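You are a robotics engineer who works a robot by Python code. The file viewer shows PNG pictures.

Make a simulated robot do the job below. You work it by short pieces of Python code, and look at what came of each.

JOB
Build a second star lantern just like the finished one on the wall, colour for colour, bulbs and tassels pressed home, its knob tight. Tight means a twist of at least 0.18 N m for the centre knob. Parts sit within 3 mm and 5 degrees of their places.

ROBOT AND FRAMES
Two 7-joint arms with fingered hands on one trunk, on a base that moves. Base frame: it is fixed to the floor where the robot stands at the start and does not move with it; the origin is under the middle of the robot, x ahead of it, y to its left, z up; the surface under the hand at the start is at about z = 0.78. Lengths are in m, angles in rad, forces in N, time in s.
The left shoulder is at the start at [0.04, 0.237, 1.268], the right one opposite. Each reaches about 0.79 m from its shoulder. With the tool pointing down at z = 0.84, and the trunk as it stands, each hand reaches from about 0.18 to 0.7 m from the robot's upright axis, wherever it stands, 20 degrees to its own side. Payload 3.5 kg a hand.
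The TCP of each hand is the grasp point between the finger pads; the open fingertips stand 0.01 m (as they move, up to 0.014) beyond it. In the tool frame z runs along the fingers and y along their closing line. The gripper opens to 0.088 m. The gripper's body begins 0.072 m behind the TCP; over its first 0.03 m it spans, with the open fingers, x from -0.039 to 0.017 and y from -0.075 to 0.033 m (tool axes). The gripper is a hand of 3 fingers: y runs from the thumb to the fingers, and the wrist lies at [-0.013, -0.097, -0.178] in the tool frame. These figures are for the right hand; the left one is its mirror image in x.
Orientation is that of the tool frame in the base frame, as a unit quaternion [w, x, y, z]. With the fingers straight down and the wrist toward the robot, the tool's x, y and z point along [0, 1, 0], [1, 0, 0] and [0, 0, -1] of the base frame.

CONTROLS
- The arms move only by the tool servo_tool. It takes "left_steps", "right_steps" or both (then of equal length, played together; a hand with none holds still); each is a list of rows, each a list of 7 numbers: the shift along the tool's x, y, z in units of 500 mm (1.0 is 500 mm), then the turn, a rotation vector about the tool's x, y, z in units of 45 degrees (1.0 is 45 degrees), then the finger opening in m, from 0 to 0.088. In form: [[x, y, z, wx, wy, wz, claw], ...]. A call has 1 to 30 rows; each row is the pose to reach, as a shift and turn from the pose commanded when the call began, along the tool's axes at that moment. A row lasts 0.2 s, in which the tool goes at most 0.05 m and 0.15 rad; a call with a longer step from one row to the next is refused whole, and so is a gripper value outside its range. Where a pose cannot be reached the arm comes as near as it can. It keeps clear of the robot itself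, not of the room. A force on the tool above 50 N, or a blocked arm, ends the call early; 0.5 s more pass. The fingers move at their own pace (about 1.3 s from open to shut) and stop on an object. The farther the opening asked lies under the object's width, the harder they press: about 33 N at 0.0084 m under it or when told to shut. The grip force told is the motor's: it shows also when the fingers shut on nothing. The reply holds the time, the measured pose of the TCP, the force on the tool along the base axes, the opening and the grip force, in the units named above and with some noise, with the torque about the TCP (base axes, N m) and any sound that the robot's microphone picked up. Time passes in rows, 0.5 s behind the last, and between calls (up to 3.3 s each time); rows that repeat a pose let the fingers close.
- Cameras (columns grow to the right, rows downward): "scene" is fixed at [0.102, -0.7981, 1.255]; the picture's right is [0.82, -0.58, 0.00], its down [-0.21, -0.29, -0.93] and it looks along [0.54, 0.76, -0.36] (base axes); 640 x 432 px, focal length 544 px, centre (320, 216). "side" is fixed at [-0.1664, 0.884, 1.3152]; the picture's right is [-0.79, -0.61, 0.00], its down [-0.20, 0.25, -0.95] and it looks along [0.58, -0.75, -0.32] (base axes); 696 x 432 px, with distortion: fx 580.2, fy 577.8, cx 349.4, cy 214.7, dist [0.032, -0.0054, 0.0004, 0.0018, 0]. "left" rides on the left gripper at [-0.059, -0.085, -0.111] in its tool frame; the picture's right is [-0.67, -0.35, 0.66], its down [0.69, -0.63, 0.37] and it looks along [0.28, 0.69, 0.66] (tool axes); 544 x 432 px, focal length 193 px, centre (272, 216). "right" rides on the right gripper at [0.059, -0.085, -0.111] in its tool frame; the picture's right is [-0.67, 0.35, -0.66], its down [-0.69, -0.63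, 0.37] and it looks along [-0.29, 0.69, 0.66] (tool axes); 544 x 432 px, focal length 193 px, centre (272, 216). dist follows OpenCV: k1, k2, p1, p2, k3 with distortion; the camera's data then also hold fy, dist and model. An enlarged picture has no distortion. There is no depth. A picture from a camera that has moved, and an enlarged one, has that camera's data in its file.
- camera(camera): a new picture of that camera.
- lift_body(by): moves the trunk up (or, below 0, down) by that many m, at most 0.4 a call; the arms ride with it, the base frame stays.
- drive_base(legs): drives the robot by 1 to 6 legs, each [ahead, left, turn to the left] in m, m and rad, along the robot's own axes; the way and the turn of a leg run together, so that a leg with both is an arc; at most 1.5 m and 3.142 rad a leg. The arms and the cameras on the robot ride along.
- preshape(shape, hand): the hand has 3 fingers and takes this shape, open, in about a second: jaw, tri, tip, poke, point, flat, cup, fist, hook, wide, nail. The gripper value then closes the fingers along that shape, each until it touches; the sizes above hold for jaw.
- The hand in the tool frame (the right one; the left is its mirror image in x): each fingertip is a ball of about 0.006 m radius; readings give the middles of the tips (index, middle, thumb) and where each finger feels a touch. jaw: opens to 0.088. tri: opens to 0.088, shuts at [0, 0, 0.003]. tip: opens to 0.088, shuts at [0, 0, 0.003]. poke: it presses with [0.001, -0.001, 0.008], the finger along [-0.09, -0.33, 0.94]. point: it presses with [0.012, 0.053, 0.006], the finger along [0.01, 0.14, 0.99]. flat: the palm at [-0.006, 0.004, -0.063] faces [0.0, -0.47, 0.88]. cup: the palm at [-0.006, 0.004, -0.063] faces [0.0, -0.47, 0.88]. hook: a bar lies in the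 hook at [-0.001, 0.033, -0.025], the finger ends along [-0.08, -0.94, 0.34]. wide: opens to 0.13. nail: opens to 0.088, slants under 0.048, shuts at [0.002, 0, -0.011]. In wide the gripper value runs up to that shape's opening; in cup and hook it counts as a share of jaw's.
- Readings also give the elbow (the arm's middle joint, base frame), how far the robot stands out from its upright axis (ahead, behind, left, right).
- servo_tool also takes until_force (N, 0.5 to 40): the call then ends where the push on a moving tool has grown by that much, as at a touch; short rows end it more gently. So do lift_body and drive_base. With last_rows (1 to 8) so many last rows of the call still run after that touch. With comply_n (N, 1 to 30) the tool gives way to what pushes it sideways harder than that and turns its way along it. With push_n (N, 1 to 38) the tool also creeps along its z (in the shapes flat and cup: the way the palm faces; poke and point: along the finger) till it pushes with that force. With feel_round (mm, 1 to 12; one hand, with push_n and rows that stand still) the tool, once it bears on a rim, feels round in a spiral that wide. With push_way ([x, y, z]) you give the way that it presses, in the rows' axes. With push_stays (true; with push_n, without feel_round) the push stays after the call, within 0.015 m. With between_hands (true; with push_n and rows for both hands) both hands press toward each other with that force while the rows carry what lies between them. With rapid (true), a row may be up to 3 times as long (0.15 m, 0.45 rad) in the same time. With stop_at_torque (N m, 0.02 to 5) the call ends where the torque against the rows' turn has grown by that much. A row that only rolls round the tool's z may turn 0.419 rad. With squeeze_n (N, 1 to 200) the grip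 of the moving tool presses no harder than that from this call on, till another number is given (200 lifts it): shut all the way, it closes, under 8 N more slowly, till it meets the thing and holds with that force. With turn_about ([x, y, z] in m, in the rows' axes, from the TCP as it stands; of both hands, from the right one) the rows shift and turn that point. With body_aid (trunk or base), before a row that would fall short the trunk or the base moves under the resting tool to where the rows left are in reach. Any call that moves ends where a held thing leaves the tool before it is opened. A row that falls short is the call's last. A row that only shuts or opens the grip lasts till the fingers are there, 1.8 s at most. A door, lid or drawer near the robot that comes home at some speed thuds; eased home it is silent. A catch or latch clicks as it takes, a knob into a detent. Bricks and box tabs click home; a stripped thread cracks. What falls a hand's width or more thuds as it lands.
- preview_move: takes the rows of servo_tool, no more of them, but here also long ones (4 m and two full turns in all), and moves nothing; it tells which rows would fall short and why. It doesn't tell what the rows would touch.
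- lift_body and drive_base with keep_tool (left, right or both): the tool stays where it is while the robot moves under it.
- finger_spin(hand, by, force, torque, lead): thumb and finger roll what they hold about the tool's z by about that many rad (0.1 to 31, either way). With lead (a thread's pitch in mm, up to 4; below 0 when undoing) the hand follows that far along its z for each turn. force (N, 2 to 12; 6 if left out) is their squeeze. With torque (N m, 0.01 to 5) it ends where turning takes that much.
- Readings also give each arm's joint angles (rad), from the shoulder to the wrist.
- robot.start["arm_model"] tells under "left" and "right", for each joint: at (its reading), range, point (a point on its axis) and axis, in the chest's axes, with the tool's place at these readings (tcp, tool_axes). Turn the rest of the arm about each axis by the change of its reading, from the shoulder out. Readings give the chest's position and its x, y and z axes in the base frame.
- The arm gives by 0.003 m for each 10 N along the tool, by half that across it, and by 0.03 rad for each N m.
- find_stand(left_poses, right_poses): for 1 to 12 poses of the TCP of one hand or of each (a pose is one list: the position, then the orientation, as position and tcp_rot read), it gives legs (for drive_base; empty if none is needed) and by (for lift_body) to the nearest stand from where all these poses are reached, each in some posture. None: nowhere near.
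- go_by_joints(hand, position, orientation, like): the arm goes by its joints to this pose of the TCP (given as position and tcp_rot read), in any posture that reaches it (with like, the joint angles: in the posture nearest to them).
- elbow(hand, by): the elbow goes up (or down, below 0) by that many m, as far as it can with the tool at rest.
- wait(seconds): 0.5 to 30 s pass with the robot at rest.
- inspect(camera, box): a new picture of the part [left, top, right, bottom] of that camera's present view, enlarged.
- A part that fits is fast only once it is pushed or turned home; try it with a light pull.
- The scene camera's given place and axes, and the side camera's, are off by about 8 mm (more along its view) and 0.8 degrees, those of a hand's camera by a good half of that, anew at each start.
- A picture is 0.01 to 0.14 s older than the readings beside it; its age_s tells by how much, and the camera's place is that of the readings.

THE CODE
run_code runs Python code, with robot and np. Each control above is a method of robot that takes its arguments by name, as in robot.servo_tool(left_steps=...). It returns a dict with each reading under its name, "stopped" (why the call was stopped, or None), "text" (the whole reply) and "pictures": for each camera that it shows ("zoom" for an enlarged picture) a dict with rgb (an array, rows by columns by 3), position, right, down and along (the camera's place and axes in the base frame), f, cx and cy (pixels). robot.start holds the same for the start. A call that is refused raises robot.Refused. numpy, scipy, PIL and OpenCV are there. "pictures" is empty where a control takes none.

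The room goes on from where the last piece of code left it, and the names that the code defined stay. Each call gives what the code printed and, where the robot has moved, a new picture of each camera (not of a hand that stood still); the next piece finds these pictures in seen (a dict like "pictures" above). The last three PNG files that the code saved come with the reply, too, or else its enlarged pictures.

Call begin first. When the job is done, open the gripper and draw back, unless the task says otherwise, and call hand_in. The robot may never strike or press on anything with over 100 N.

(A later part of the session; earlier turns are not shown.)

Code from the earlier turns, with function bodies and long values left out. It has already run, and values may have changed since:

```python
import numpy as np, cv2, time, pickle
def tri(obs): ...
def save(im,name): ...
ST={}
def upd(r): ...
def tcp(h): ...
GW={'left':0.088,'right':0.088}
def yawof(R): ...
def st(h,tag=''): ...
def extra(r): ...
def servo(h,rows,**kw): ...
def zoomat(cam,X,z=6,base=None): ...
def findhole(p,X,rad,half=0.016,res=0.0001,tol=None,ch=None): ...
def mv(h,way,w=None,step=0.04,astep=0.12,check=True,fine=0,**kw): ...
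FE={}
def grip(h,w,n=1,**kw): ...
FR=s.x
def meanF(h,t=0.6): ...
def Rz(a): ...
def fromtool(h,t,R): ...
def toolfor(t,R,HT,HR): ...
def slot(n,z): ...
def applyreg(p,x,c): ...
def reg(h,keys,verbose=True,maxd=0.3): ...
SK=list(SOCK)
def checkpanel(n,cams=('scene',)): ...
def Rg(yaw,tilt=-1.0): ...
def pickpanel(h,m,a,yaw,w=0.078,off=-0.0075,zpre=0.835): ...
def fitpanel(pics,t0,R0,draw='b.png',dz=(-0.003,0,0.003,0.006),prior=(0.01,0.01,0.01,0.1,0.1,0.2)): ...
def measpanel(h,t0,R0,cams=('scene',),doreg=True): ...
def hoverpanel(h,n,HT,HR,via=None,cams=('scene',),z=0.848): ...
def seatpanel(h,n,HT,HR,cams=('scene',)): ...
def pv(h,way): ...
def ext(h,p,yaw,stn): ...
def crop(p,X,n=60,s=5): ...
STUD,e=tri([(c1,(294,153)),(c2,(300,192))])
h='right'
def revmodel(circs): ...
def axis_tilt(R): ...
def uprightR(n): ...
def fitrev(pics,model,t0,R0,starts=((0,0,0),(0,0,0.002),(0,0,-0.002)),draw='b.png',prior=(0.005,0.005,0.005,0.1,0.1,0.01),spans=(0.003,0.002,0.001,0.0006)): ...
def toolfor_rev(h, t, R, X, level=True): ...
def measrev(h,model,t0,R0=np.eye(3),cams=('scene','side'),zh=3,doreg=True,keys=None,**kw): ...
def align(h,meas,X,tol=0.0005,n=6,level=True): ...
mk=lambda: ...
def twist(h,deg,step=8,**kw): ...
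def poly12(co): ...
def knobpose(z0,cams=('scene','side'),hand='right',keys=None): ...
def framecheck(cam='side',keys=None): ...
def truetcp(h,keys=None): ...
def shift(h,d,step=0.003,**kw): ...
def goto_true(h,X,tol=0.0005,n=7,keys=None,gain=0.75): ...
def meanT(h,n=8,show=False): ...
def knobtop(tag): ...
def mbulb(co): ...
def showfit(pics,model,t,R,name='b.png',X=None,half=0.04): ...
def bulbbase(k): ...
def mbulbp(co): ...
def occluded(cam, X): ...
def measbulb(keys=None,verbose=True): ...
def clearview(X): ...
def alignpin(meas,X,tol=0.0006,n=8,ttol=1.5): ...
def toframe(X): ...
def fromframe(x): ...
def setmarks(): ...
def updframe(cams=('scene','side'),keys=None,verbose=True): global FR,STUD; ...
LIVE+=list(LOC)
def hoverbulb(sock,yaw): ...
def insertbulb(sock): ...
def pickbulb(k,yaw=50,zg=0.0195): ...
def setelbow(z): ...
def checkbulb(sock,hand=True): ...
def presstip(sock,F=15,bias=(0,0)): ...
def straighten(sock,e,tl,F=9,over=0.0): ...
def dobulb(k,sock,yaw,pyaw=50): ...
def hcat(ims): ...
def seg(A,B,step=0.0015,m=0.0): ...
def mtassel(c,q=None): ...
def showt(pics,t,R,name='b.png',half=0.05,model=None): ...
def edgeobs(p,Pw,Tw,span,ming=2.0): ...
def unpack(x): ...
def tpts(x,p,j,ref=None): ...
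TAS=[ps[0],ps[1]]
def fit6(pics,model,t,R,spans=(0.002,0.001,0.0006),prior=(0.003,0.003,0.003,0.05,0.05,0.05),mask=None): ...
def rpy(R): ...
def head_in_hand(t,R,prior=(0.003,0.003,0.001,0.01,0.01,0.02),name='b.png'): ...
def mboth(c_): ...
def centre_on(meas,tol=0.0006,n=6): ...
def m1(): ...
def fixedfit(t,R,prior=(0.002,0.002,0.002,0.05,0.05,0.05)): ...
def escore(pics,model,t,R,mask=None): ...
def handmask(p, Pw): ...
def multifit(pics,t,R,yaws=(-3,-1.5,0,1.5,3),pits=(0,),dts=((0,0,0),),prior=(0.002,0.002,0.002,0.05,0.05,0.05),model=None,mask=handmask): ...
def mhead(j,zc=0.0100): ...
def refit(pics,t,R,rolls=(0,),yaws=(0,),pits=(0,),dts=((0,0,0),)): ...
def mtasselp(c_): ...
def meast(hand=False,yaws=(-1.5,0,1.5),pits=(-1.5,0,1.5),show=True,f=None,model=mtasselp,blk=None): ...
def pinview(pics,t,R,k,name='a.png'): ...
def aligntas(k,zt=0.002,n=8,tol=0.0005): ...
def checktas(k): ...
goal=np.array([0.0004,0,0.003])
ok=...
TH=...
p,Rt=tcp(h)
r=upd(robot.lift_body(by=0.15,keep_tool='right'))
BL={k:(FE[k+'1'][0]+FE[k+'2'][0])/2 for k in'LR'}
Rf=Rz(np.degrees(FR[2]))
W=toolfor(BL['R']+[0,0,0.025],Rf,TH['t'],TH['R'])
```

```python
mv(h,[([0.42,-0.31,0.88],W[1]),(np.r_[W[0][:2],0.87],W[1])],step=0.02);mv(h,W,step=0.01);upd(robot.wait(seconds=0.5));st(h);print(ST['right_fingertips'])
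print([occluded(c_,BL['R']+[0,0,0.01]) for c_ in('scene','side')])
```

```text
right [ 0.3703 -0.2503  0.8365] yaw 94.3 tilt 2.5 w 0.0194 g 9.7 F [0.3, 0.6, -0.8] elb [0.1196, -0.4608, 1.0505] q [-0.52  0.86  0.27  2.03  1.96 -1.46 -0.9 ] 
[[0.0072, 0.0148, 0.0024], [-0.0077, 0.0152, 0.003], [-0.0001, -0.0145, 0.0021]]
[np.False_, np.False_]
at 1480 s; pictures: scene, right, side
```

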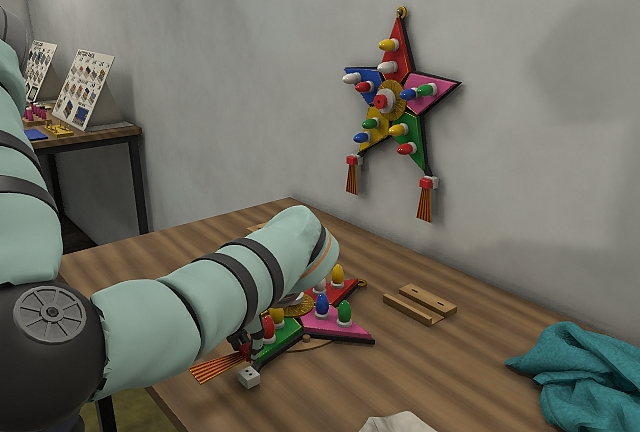

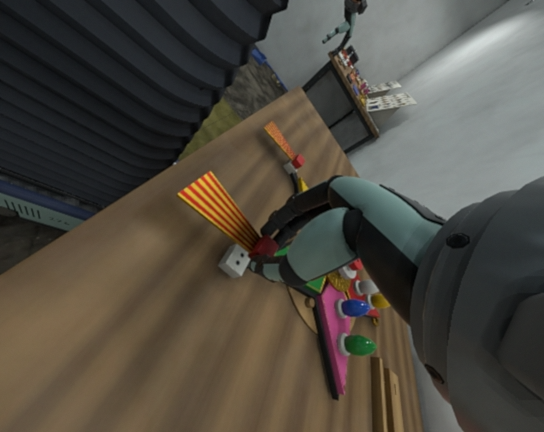

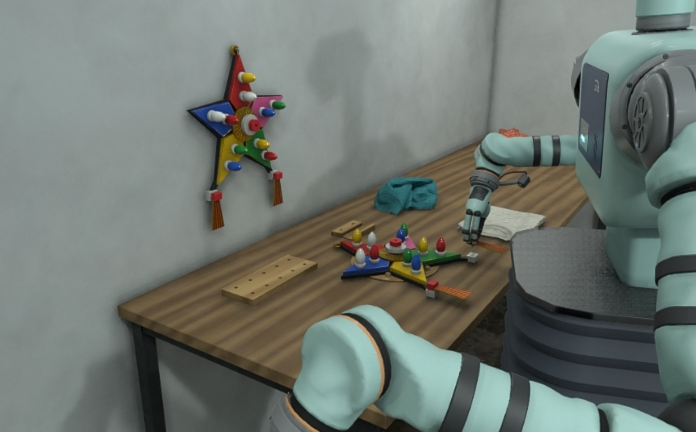

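```python
print(aligntas('R'));st(h);print(ST['right_fingertips'])
```

```text
tassel [ 0.371  -0.2502  0.8236] [ 1.27 -1.87  1.34] [108, 123] 208 in hand [-0.3 -0.2 12.9]
   e [ 0.84  0.25 15.44] ang [ 1.36 -1.8  -3.03]
tassel [ 0.3711 -0.2493  0.8105] [-0.43  0.07  7.1 ] [108, 117] 206 in hand [-1.2  0.9 13.4]
   e [0.62 0.86 2.3 ] ang [-0.44  0.03  2.71]
tassel [ 0.3705 -0.2507  0.808 ] [0.09 0.18 4.44] [113, 118] 207 in hand [-1.3 -1.2 13.2]
   e [-0.02 -0.45 -0.24] ang [0.08 0.19 0.05]
True
 right [ 0.369  -0.2497  0.8212] yaw 94.7 tilt 0.3 w 0.0196 g 9.8 F [0.0, -0.7, -0.3] elb [0.1306, -0.4607, 1.0526] q [-0.49  0.87  0.22  1.98  1.95 -1.46 -0.89] 
[[0.0072, 0.0148, 0.0024], [-0.0072, 0.0148, 0.0033], [-0.0003, -0.0155, 0.0018]]
at 1484 s; pictures: scene, right, side, b.png, a.png
```

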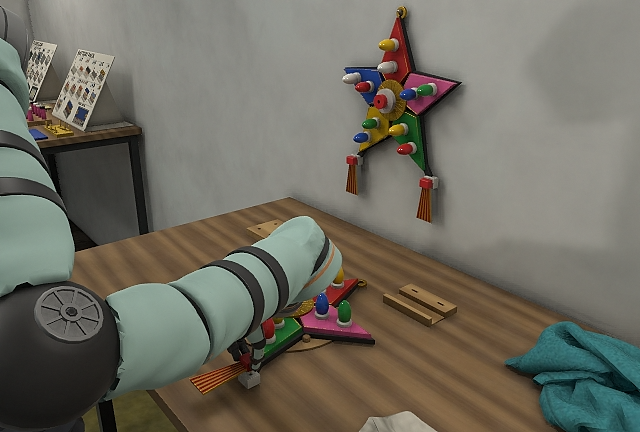

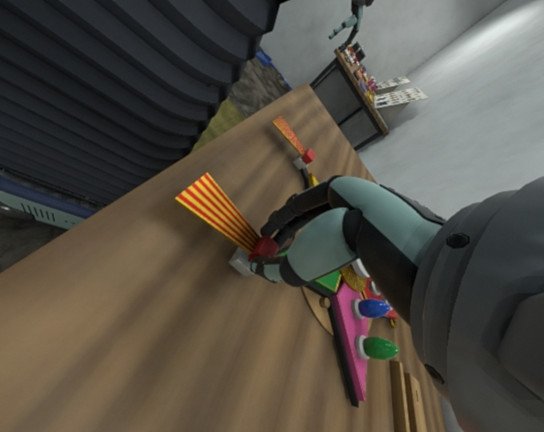

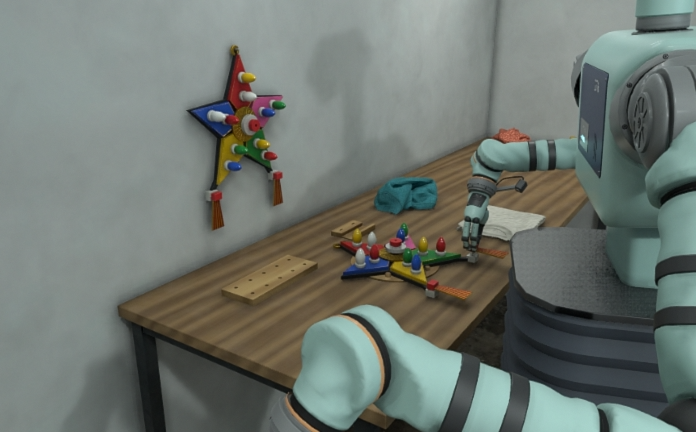

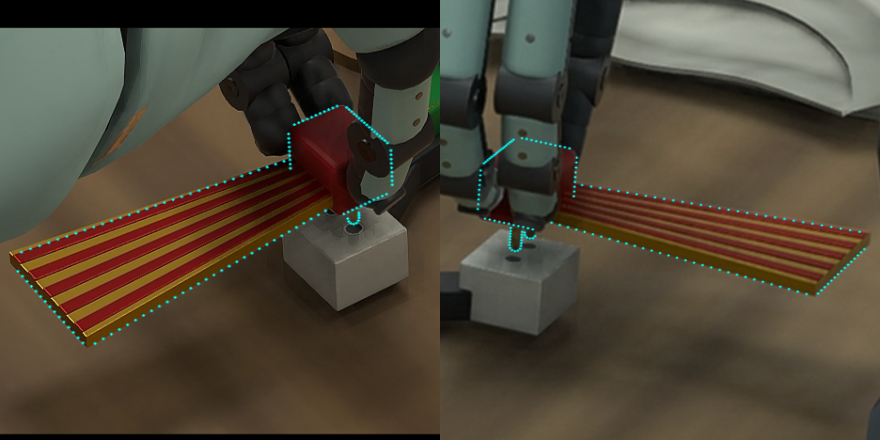

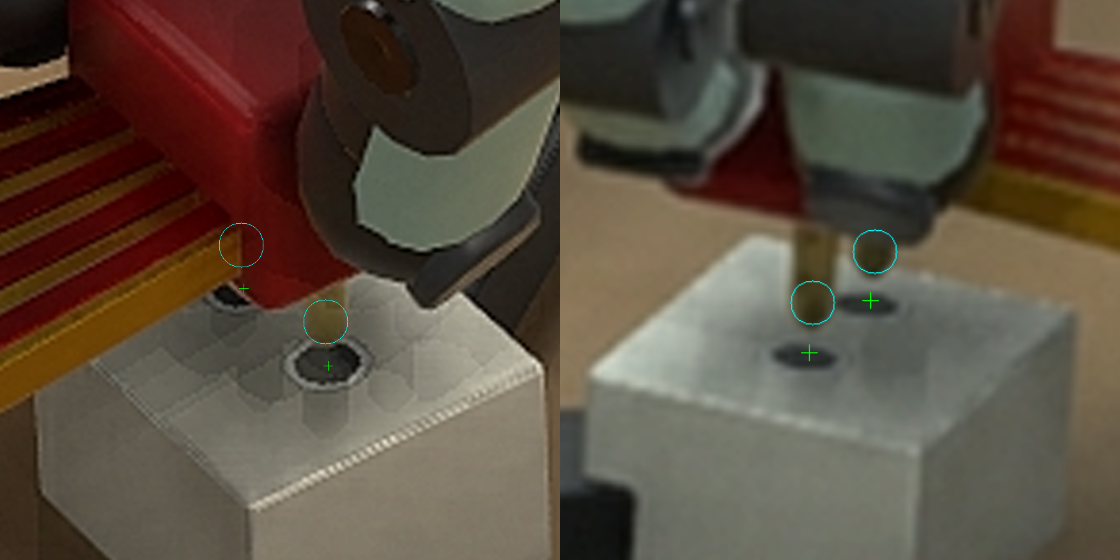

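```python
F0=meanF(h)
shift(h,[0,0,-0.0095],step=0.0007,until_force=2.5);upd(robot.wait(seconds=0.5));st(h);print(meanF(h)-F0,ST.get(h+'_touch'))
t,R,pics=meast();e=t-BL['R'];print('head bottom over block',np.round(e*1000,2))
if e[2]<0.0075:
    servo(h,[[0,0,0,0,0,0,GW[h]]]*8,push_n=6);st(h,'push');print(meanF(h)-F0,ST.get(h+'_touch'))
    t,R,pics=meast();print('head bottom over block',np.round((t-BL['R'])*1000,2))
pinview(pics,t,R,'R')
save(zoomat('side',np.r_[STUD[:2],0.80],3.5)['rgb'],'c.png')
```

```text
> stopped in row 9 (right hand): the force on the tool changed by as much as was asked; the commanded pose now lies on the row's line, as far along as the tool got
 right [ 0.3709 -0.2511  0.818 ] yaw 94.7 tilt 0.4 w 0.0183 g 9.6 F [0.1, -0.8, 1.0] elb [0.126, -0.4557, 1.0458] q [-0.48  0.85  0.22  1.97  1.94 -1.48 -0.89] 
[ 0.15 -0.74  1.32] [[0.0065, 0.0108, 0.002], [-0.007, 0.0112, 0.0027], [0.0005, -0.0105, 0.002]]
tassel [ 0.3707 -0.2505  0.8043] [-1.15  0.84  4.51] [110, 120] 197 in hand [ 0.3  0.6 13.7]
head bottom over block [ 0.09 -0.27  6.47]
push right [ 0.369  -0.25    0.8163] yaw 94.8 tilt 0.4 w 0.0207 g 10.1 F [-0.3, 0.2, 5.7] elb [0.1268, -0.4536, 1.0433] q [-0.48  0.84  0.22  1.96  1.94 -1.48 -0.9 ] 
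[-0.16  0.27  4.71] [[0.0066, 0.0115, 0.003], [-0.0081, 0.011, 0.0034], [0.0002, -0.0103, 0.0023]]
tassel [ 0.3702 -0.2502  0.8036] [-1.14 -2.    4.  ] [109, 111] 198 in hand [-1.1 -0.3 12.7]
head bottom over block [-0.41  0.08  5.8 ]
at 1490 s; pictures: scene, right, side, b.png, a.png, c.png
```

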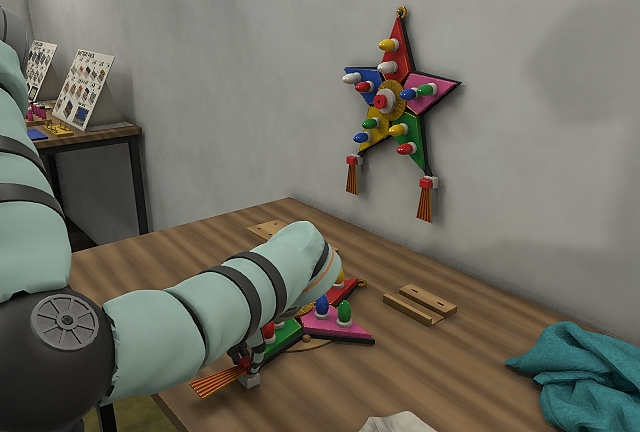

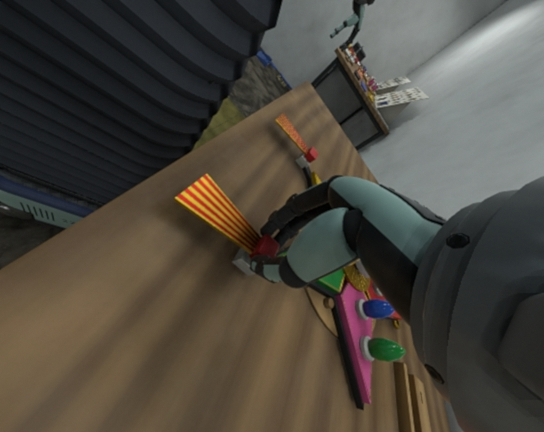

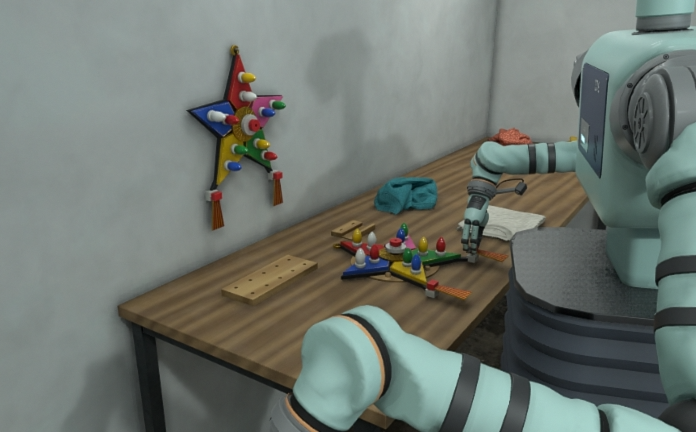

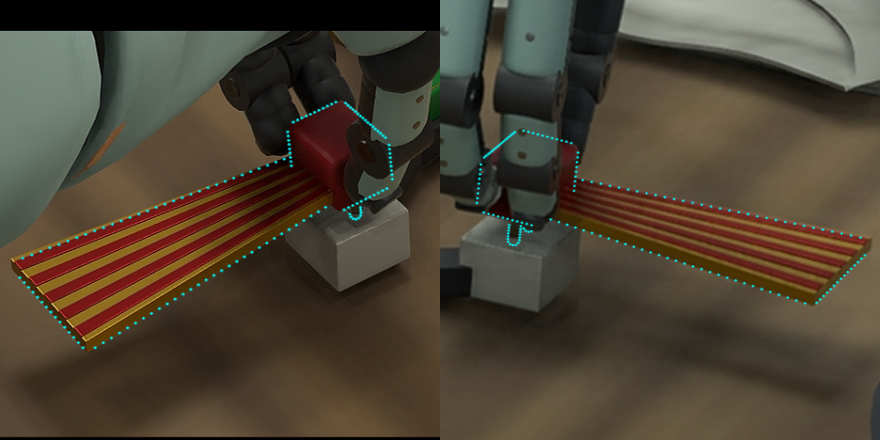

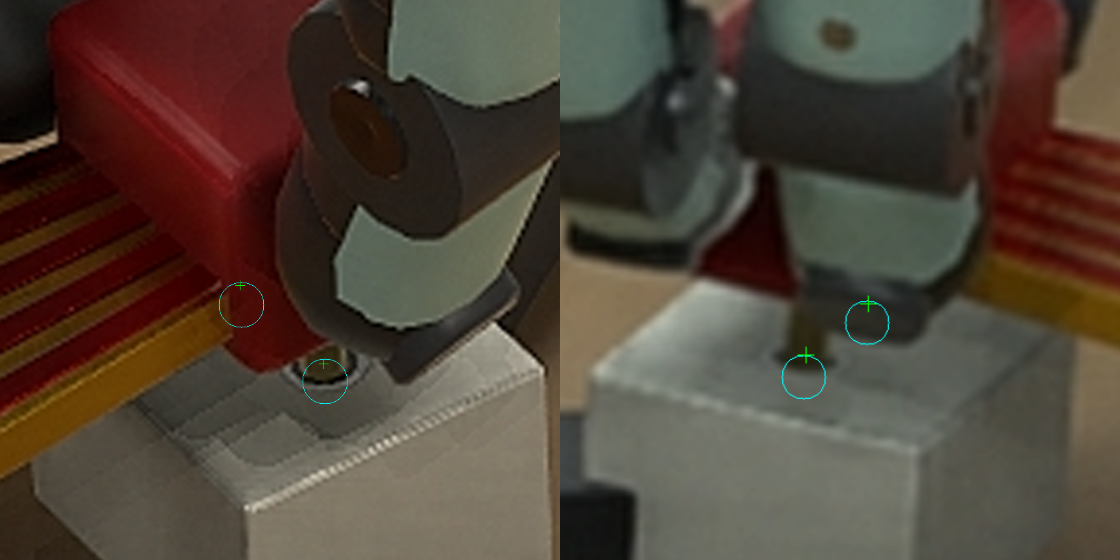

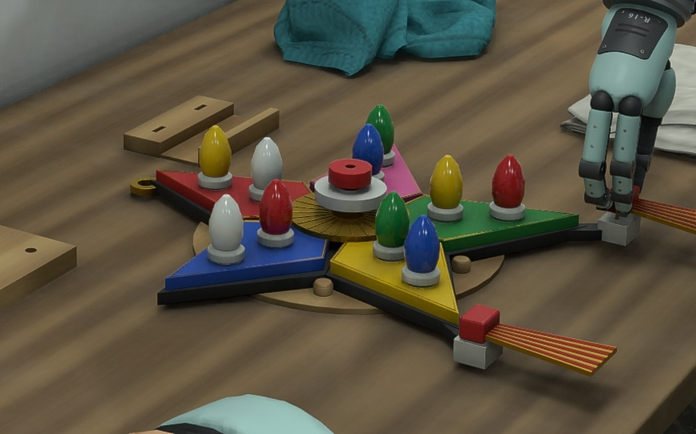

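```python
servo(h,[[0,0,0,0,0,0,GW[h]]]*12,push_n=13,squeeze_n=14);st(h,'push');print(meanF(h)-F0,ST.get(h+'_touch'))
t,R,pics=meast();print('head bottom over block',np.round((t-BL['R'])*1000,2));pinview(pics,t,R,'R')
save(zoomat('side',np.r_[STUD[:2],0.80],3.5)['rgb'],'c.png')
```

```text
> heard: snap
push right [ 0.3684 -0.2506  0.805 ] yaw 94.7 tilt 0.6 w 0.02 g 13.9 F [-2.4, -2.5, 10.3] elb [0.1275, -0.4473, 1.0374] q [-0.47  0.83  0.2   1.94  1.92 -1.48 -0.93] 
[-2.32 -2.07 10.78] [[0.0074, 0.0105, 0.0027], [-0.0079, 0.0104, 0.0035], [0.0007, -0.0117, 0.0017]]
tassel [ 0.37   -0.2505  0.7943] [ 1.11 -2.25  4.27] [107, 93] 179 in hand [-1.6 -0.1 10.8]
head bottom over block [-0.57 -0.22 -3.49]
at 1493 s; pictures: scene, right, side, b.png, a.png, c.png
```

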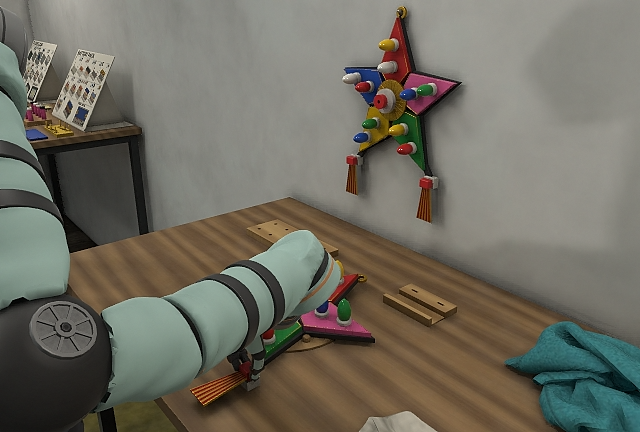

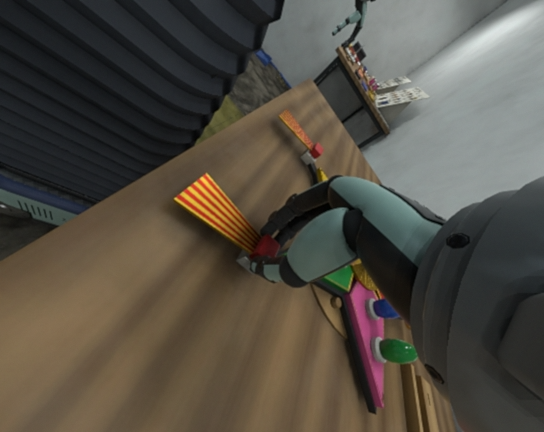

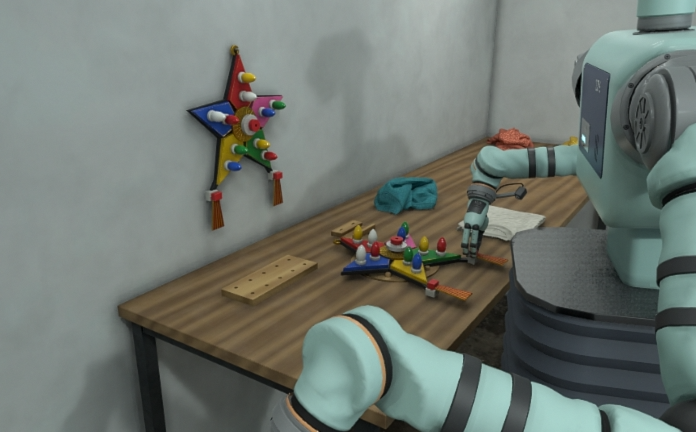

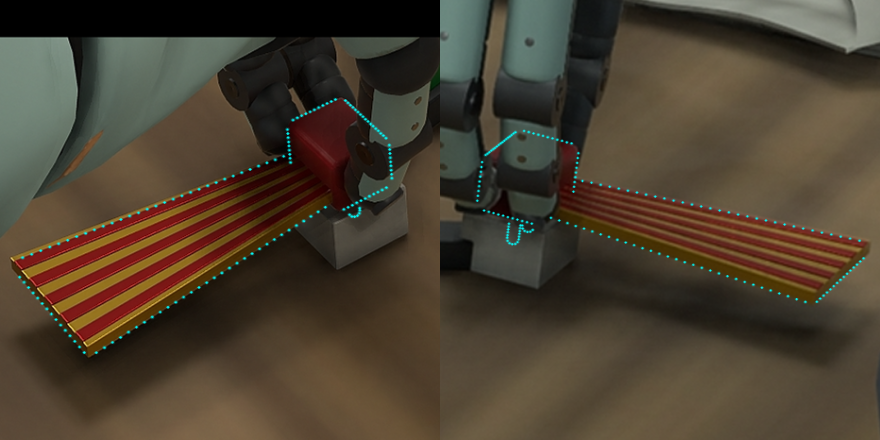

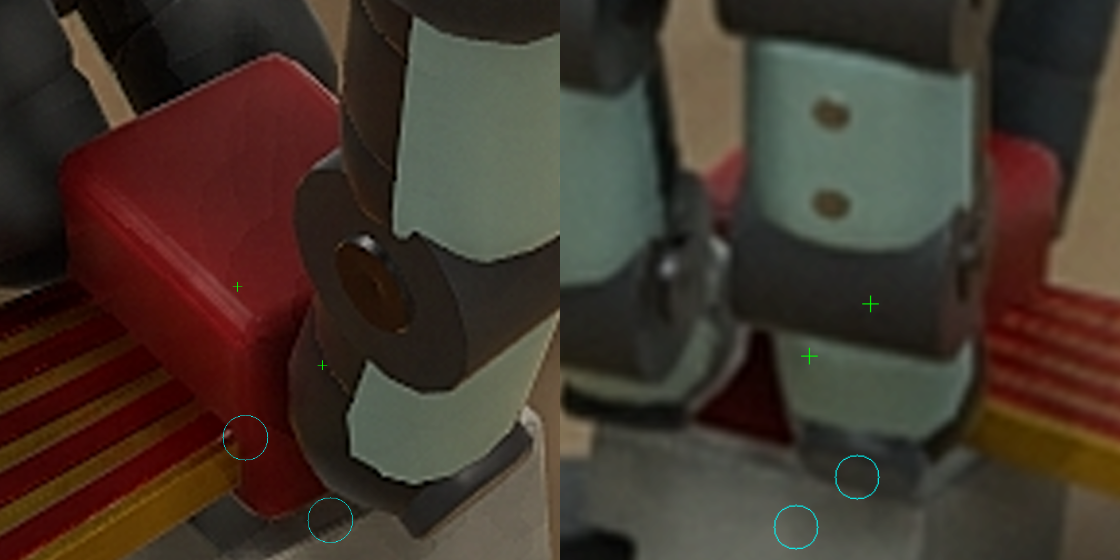

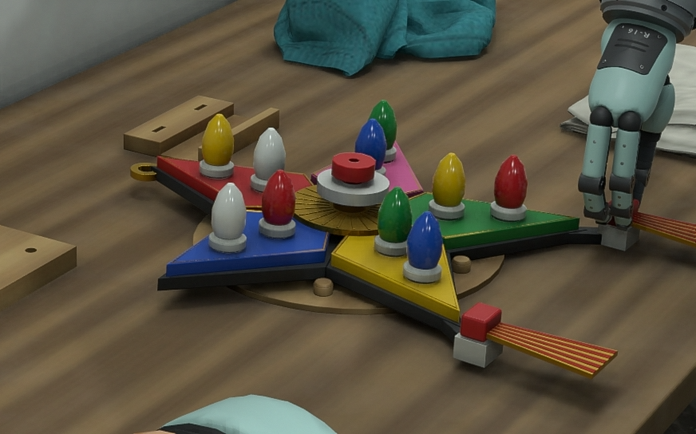

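```python
for i in range(8):
    shift(h,[0,0,0.0015],step=0.0004);F=meanF(h)-F0;print(np.round(tcp(h)[0],4),F)
    if F[2]<1.5: break
t,R,pics=meast();print('head bottom over block',np.round((t-BL['R'])*1000,2))
if F[2]<1.5:
    grip(h,0.031,2);shift(h,[0,0,0.03],step=0.005,until_force=4);st(h)
    p,Rt=tcp(h);mv(h,[([p[0],p[1]-0.005,0.90],Rt),([0.42,-0.30,0.95],Rt)],w=0.036,step=0.025);upd(robot.wait(seconds=0.5));st(h)
```

```text
[ 0.3684 -0.2506  0.8052] [-2.7  -2.5   8.59]
[ 0.3688 -0.2503  0.8072] [-1.09 -0.79  7.51]
[ 0.3695 -0.2498  0.8095] [ 0.31 -1.07  7.5 ]
[ 0.3688 -0.2504  0.8095] [ 0.09 -0.33  4.34]
[ 0.3691 -0.2504  0.8097] [-0.71 -1.55  3.67]
[ 0.3699 -0.2507  0.8107] [-1.25 -0.48  1.07]
tassel [ 0.3699 -0.25    0.7977] [-0.05 -0.2   4.4 ] [105, 104] 188 in hand [ 0.   0.6 13. ]
head bottom over block [-0.62  0.23 -0.13]
 right [ 0.369  -0.2516  0.84  ] yaw 94.7 tilt 0.6 w 0.0304 g 0.1 F [-0.2, 0.2, -0.4] elb [0.1308, -0.4668, 1.0625] q [-0.51  0.9   0.26  2.02  1.99 -1.48 -0.85] 
 right [ 0.4222 -0.2996  0.9502] yaw 94.7 tilt 0.3 w 0.035 g 0.1 F [0.6, 0.2, 0.1] elb [0.1693, -0.4953, 1.1336] q [-0.56  1.18  0.52  1.94  2.38 -1.62 -0.8 ]
at 1509 s; pictures: scene, right, side, b.png
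```

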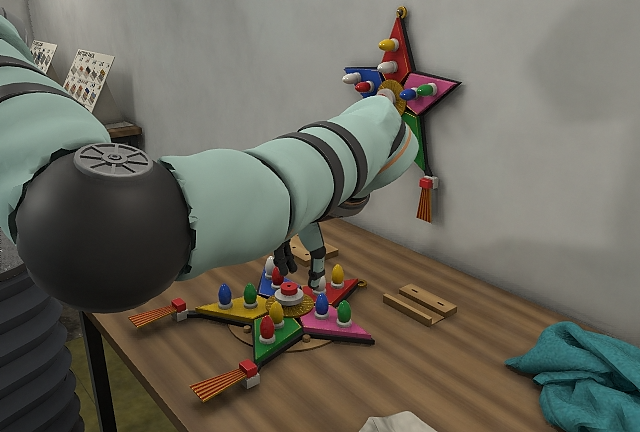

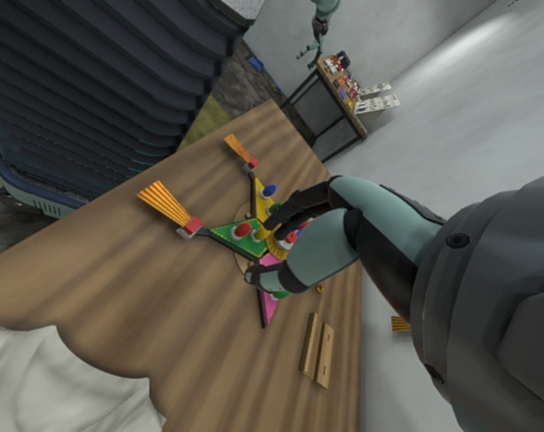

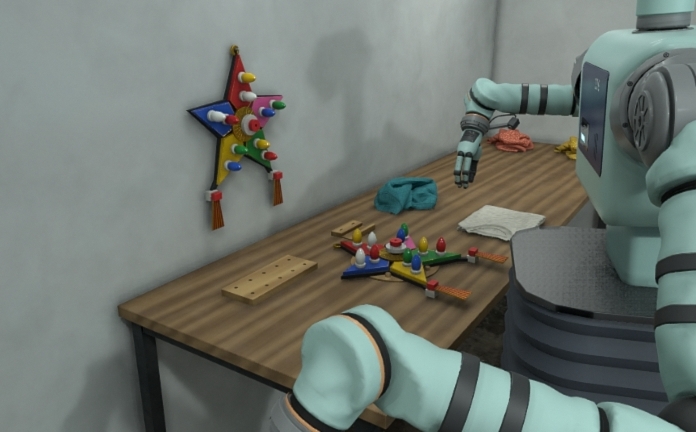

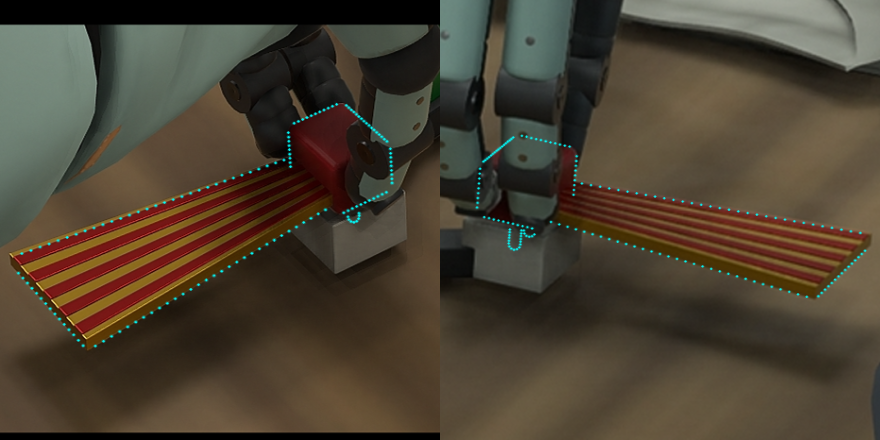

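```python
p,Rt=tcp(h);mv(h,([0.42,-0.30,1.06],Rt),w=0.05);upd(robot.wait(seconds=1));st(h)
for k in('R1','R2'):
    if k in LIVE: LIVE.remove(k)
tl_,Rl_=checktas('L');tr_,Rr_=checktas('R')
res={}
for s_ in SK:
    X=FE[s_][0];pics=[zoomat(c_,X+[0,0,0.015],6) for c_ in('scene','side')]
    t,R,n1,n2=fitrev(pics,mbulb,X,np.eye(3),draw=None,starts=((0,0,0),(0,0,0.002),(0.001,0,0),(-0.001,0,0)),spans=(0.0025,0.0012,0.0006),prior=(0.001,0.001,0.005,0.05,0.05,0.01))
    res[s_]=(t,R);print(s_,'off',np.round((t-X)*1000,2),'tilt',axis_tilt(R),n1,n2)
C=np.r_[STUD[:2]-[0.03,0],0.80]
a=zoomat('scene',C,2.2);b=zoomat('side',C,3.3)
save(cv2.resize(a['rgb'],None,fx=1.8,fy=1.8,interpolation=cv2.INTER_CUBIC),'b.png');save(cv2.resize(b['rgb'],None,fx=1.8,fy=1.8,interpolation=cv2.INTER_CUBIC),'c.png')
```

```text
right [ 0.4185 -0.2989  1.0609] yaw 94.7 tilt 0.5 w 0.0483 g 0.0 F [-0.6, -0.4, -0.6] elb [0.1753, -0.5049, 1.1978] q [-0.72  1.32  0.88  1.98  2.66 -1.74 -0.62] 
L off [-0.46  0.54  0.  ] rpy in frame [ 0.05 -0.15 -0.03] [134, 133] 251
R off [-0.49  0.13 -0.12] rpy in frame [-0.18 -0.16  0.05] [134, 134] 245
redi off [-0.34  0.22  0.23] tilt [-0.21 -0.54] 46.0 170
redo off [-0.06 -0.08 -0.26] tilt [0.03 0.07] 86.0 174
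pinki off [-0.33 -0.43 -0.  ] tilt [-0.54  0.25] 67.0 159
pinko off [-0.55 -0.45 -0.33] tilt [0.1  1.17] 76.0 171
greeni off [-0.2  -0.38 -0.24] tilt [-1.06  0.62] 73.0 164
greeno off [-0.6  -0.41 -0.57] tilt [0.41 1.56] 102.0 174
yeli off [ 0.1   0.61 -0.27] tilt [-0.95 -0.51] 93.0 174
yelo off [-0.57  0.73 -0.23] tilt [ 0.5 -1.2] 78.0 174
bluei off [-0.52  0.56 -0.24] tilt [ 0.17 -0.45] 91.0 164
blueo off [-0.59  0.4  -0.11] tilt [ 0.43 -0.3 ] 80.0 169
at 1511 s; pictures: scene, right, side, a.png, b.png, c.png
```

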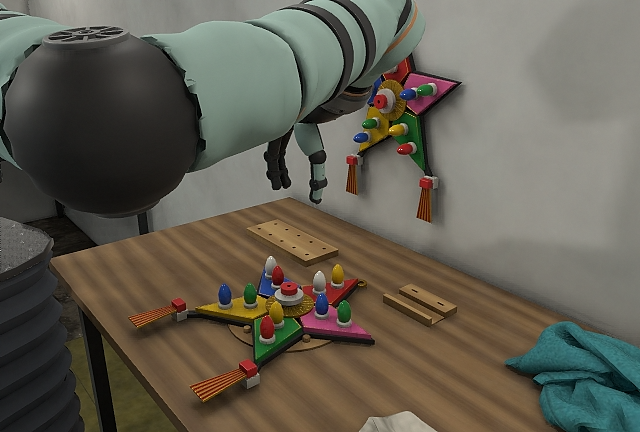

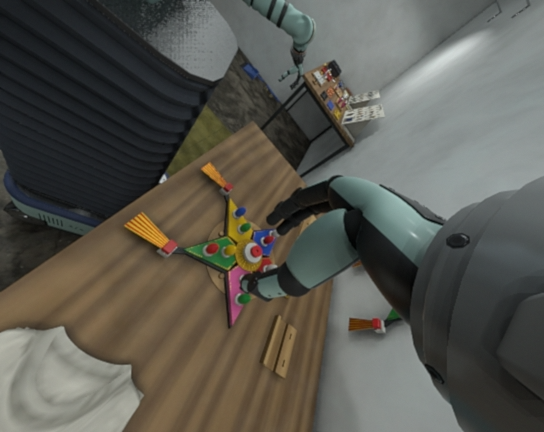

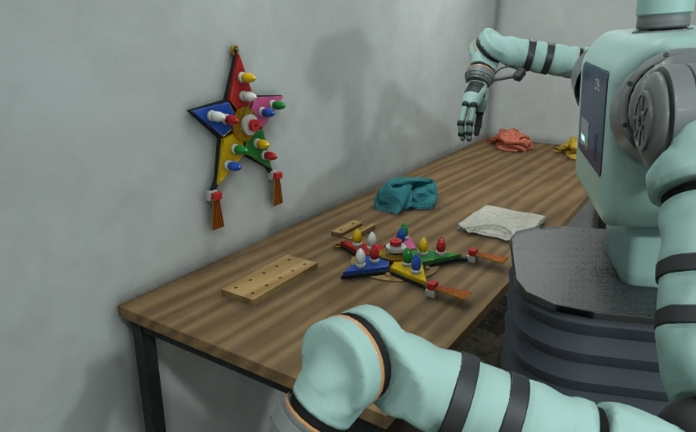

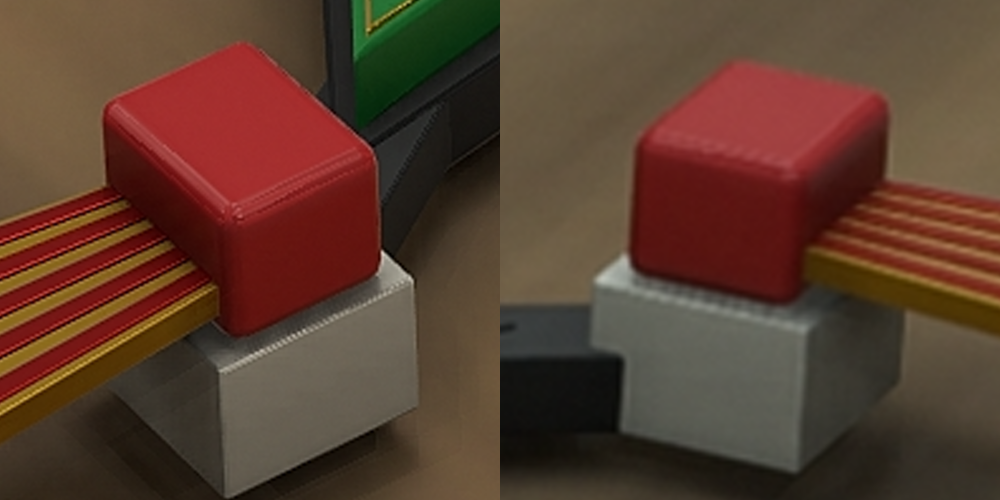

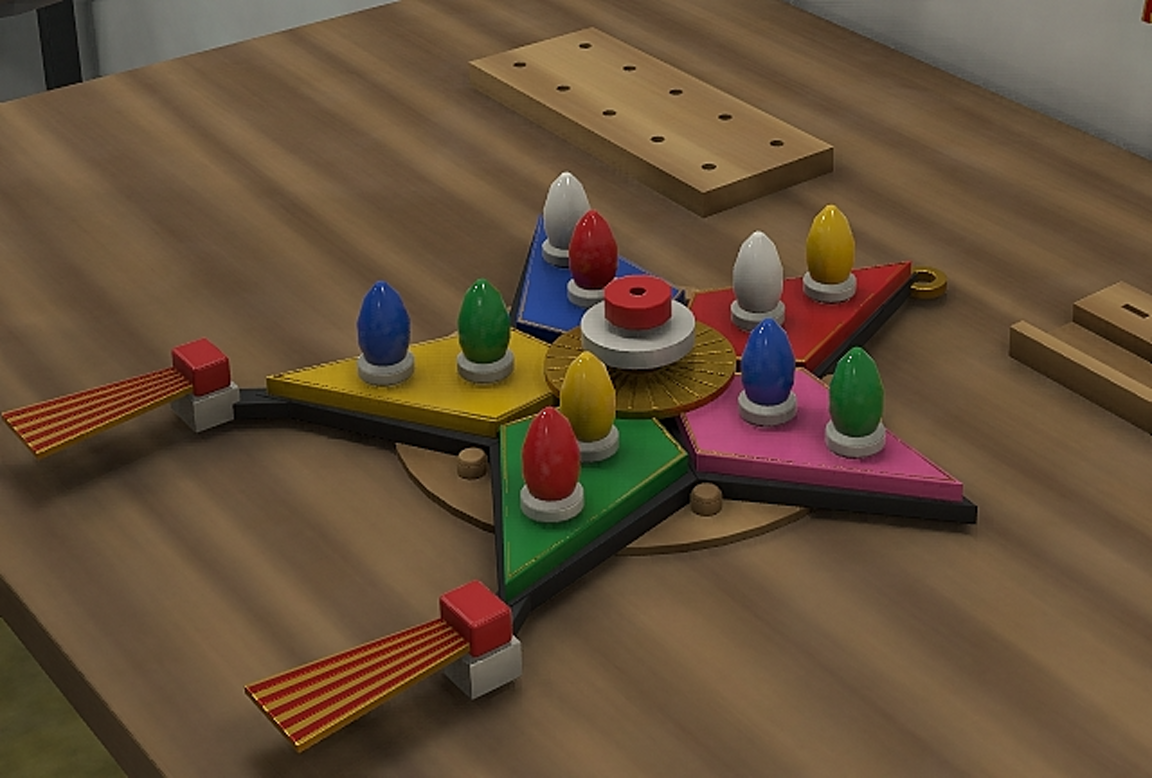

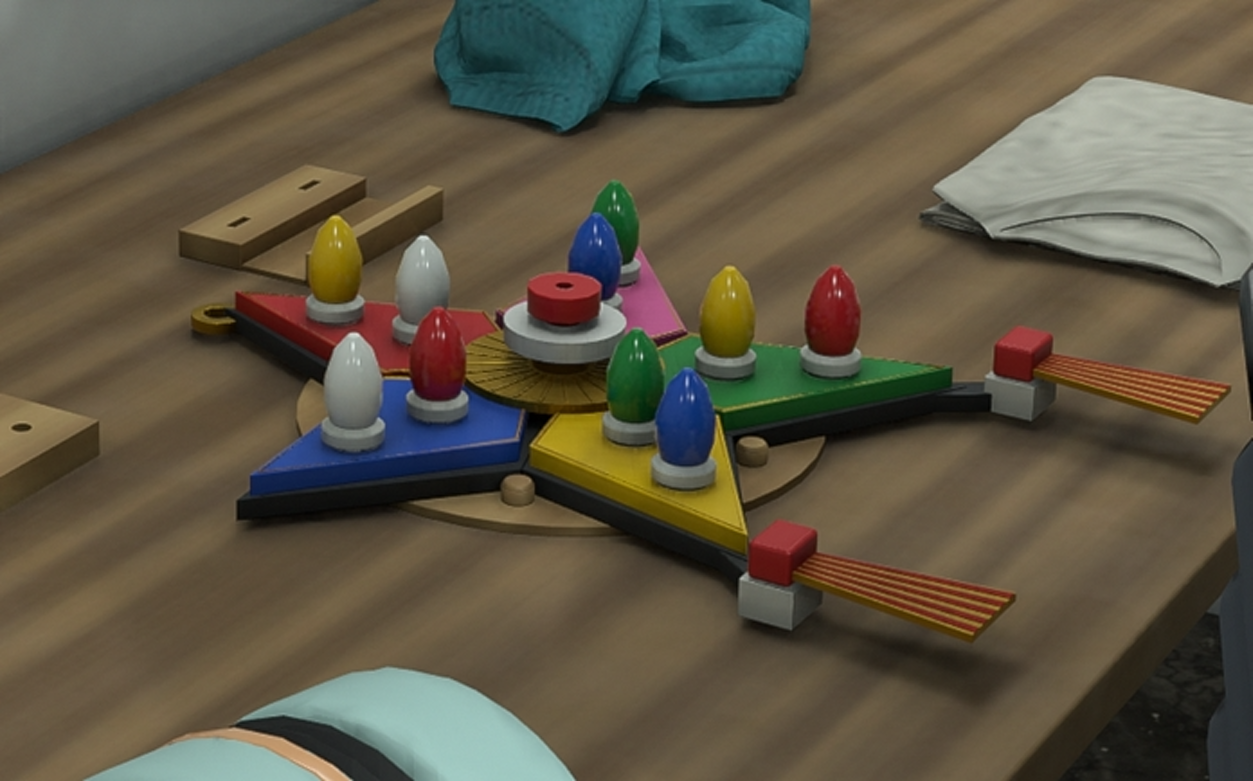

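```python
p,Rt=tcp(h);mv(h,([0.36,-0.34,0.95],Rt),w=0.06);upd(robot.wait(seconds=1));st(h);st('left')
ms=robot.inspect(camera='scene',box=[260,0,545,228])['pictures']['zoom'];md=robot.inspect(camera='side',box=[110,35,390,235])['pictures']['zoom']
save(hcat([ms['rgb'],md['rgb']]),'a.png')
m1=robot.inspect(camera='scene',box=[335,62,442,134])['pictures']['zoom'];m2=robot.inspect(camera='side',box=[190,88,306,160])['pictures']['zoom']
save(hcat([m1['rgb'],m2['rgb']]),'b.png')
save(zoomat('side',np.r_[STUD[:2],0.815],6)['rgb'],'c.png')
```

```text
right [ 0.3599 -0.3396  0.9493] yaw 94.7 tilt 0.5 w 0.0588 g 0.0 F [0.7, 1.0, -0.3] elb [0.0959, -0.4938, 1.1251] q [-0.77  0.99  0.74  2.04  2.43 -1.77 -0.83] 
 left [0.1592 0.6199 0.8612] yaw 60.0 tilt 0.4 w 0.0729 g 0.0 F [-0.6, 0.5, 0.4] elb [-0.1495, 0.4129, 0.9827] q [-0.    0.69  0.2   1.86  0.8  -1.57  1.09]
at 1513 s; pictures: scene, right, side, a.png, b.png, c.png
```

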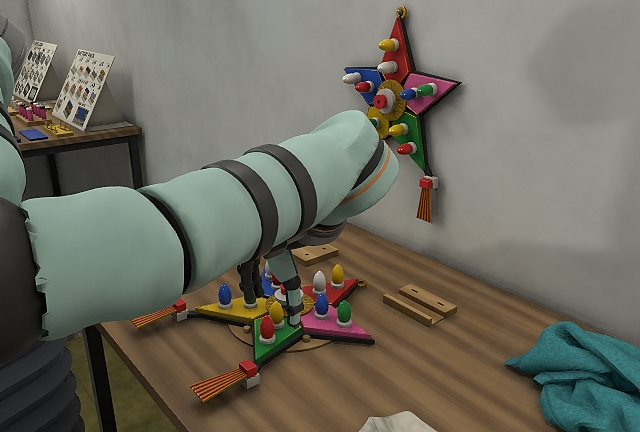

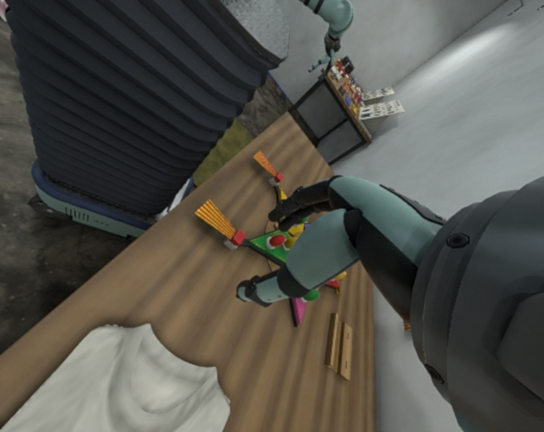

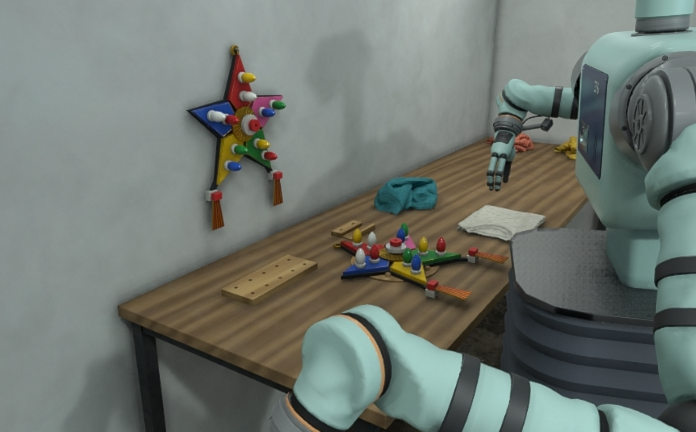

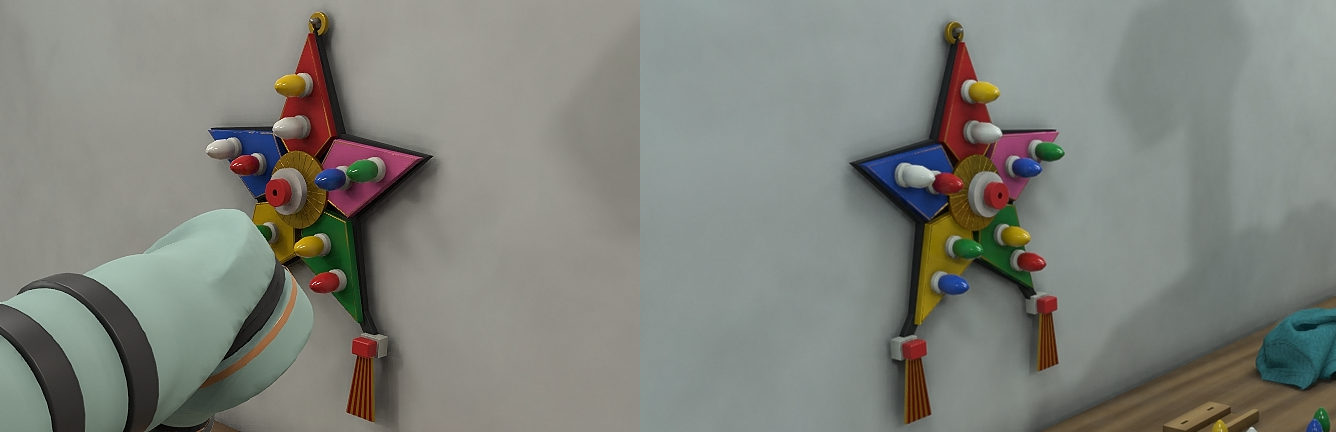

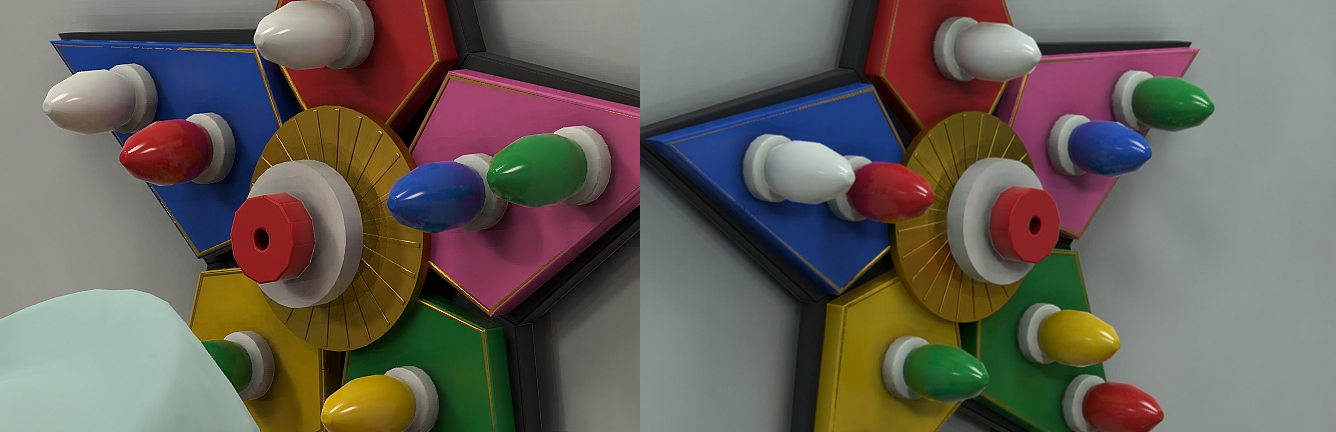

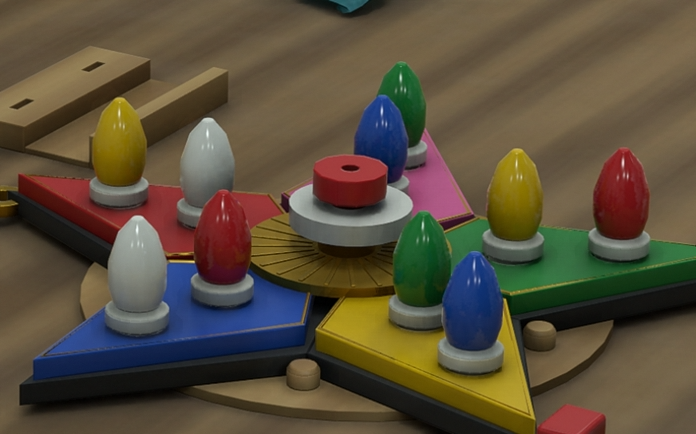

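```python
Xm=np.array([0.83,-0.13,1.12])
def calz(cam,raw,box):
    return raw
try:
    k0,_=tri([(m1,(262,238)),(m2,(395,225))]);print(k0,_)
    tips=[tri([(m1,u),(m2,v)]) for u,v in[((389,207),(511,153)),((489,178),(574,108)),((121,158),(294,197)),((43,106),(215,174)),((254,41),(400,49)),((321,417),(479,342))]]
    Pm=np.array([t_[0] for t_ in tips]);c0=Pm.mean(0);n=np.linalg.svd(Pm-c0)[2][2];n*=np.sign(n[0])
    print('plane res',np.round((Pm-c0)@n*1000,1),'model: knob top under the tips by mm',np.round((k0-c0)@n*1000,1))
except Exception as ex: print(ex)
print('mine: tips',np.mean([res[s_][0][2] for s_ in SK])+0.0403)
a=zoomat('side',FE['ktop'][0],6);W_,_=findhole(a,FE['ktop'][0],FE['ktop'][1],0.012,tol=0.0043);print('knob top seen',W_,FE['ktop'][0],STUD)
```

```text
[ 0.7965 -0.0102  1.0877] [0.0014879357308784087, 0.0014879357308786535]
plane res [ 0.1 -0.   0.2 -0.2 -0.1 -0.1] model: knob top under the tips by mm 7.0
mine: tips 0.8412982955083659
knob top seen [ 0.5041 -0.1365  0.8349] [ 0.5044 -0.1365  0.8349] [ 0.5044 -0.1365  0.8307]
at 1513 s; pictures: 7614_zoom.png
```

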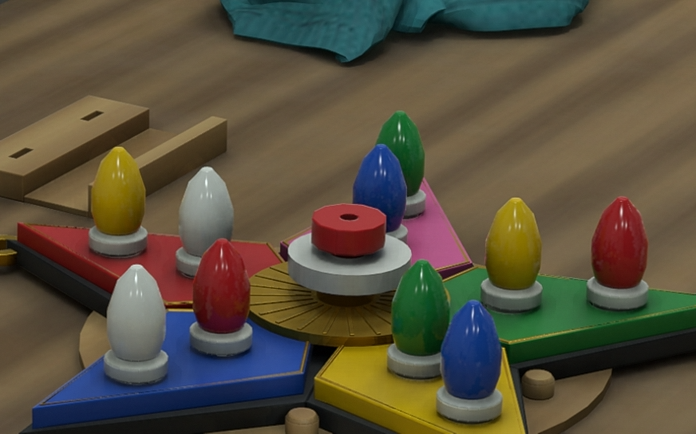

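```python
p,Rt=tcp(h);mv(h,([0.38,-0.34,1.04],Rt),w=0.085);upd(robot.wait(seconds=2));st(h);st('left')
```

```text
right [ 0.3814 -0.3406  1.0403] yaw 94.7 tilt 0.5 w 0.0814 g 0.1 F [0.5, -0.4, 0.9] elb [0.1222, -0.5082, 1.1818] q [-0.87  1.18  0.98  2.01  2.69 -1.83 -0.71] 
 left [0.1593 0.6199 0.8612] yaw 60.0 tilt 0.4 w 0.0729 g 0.0 F [0.6, -0.3, 0.0] elb [-0.1495, 0.4129, 0.9827] q [-0.    0.69  0.2   1.86  0.8  -1.57  1.09]
at 1516 s; pictures: scene, right, side
```

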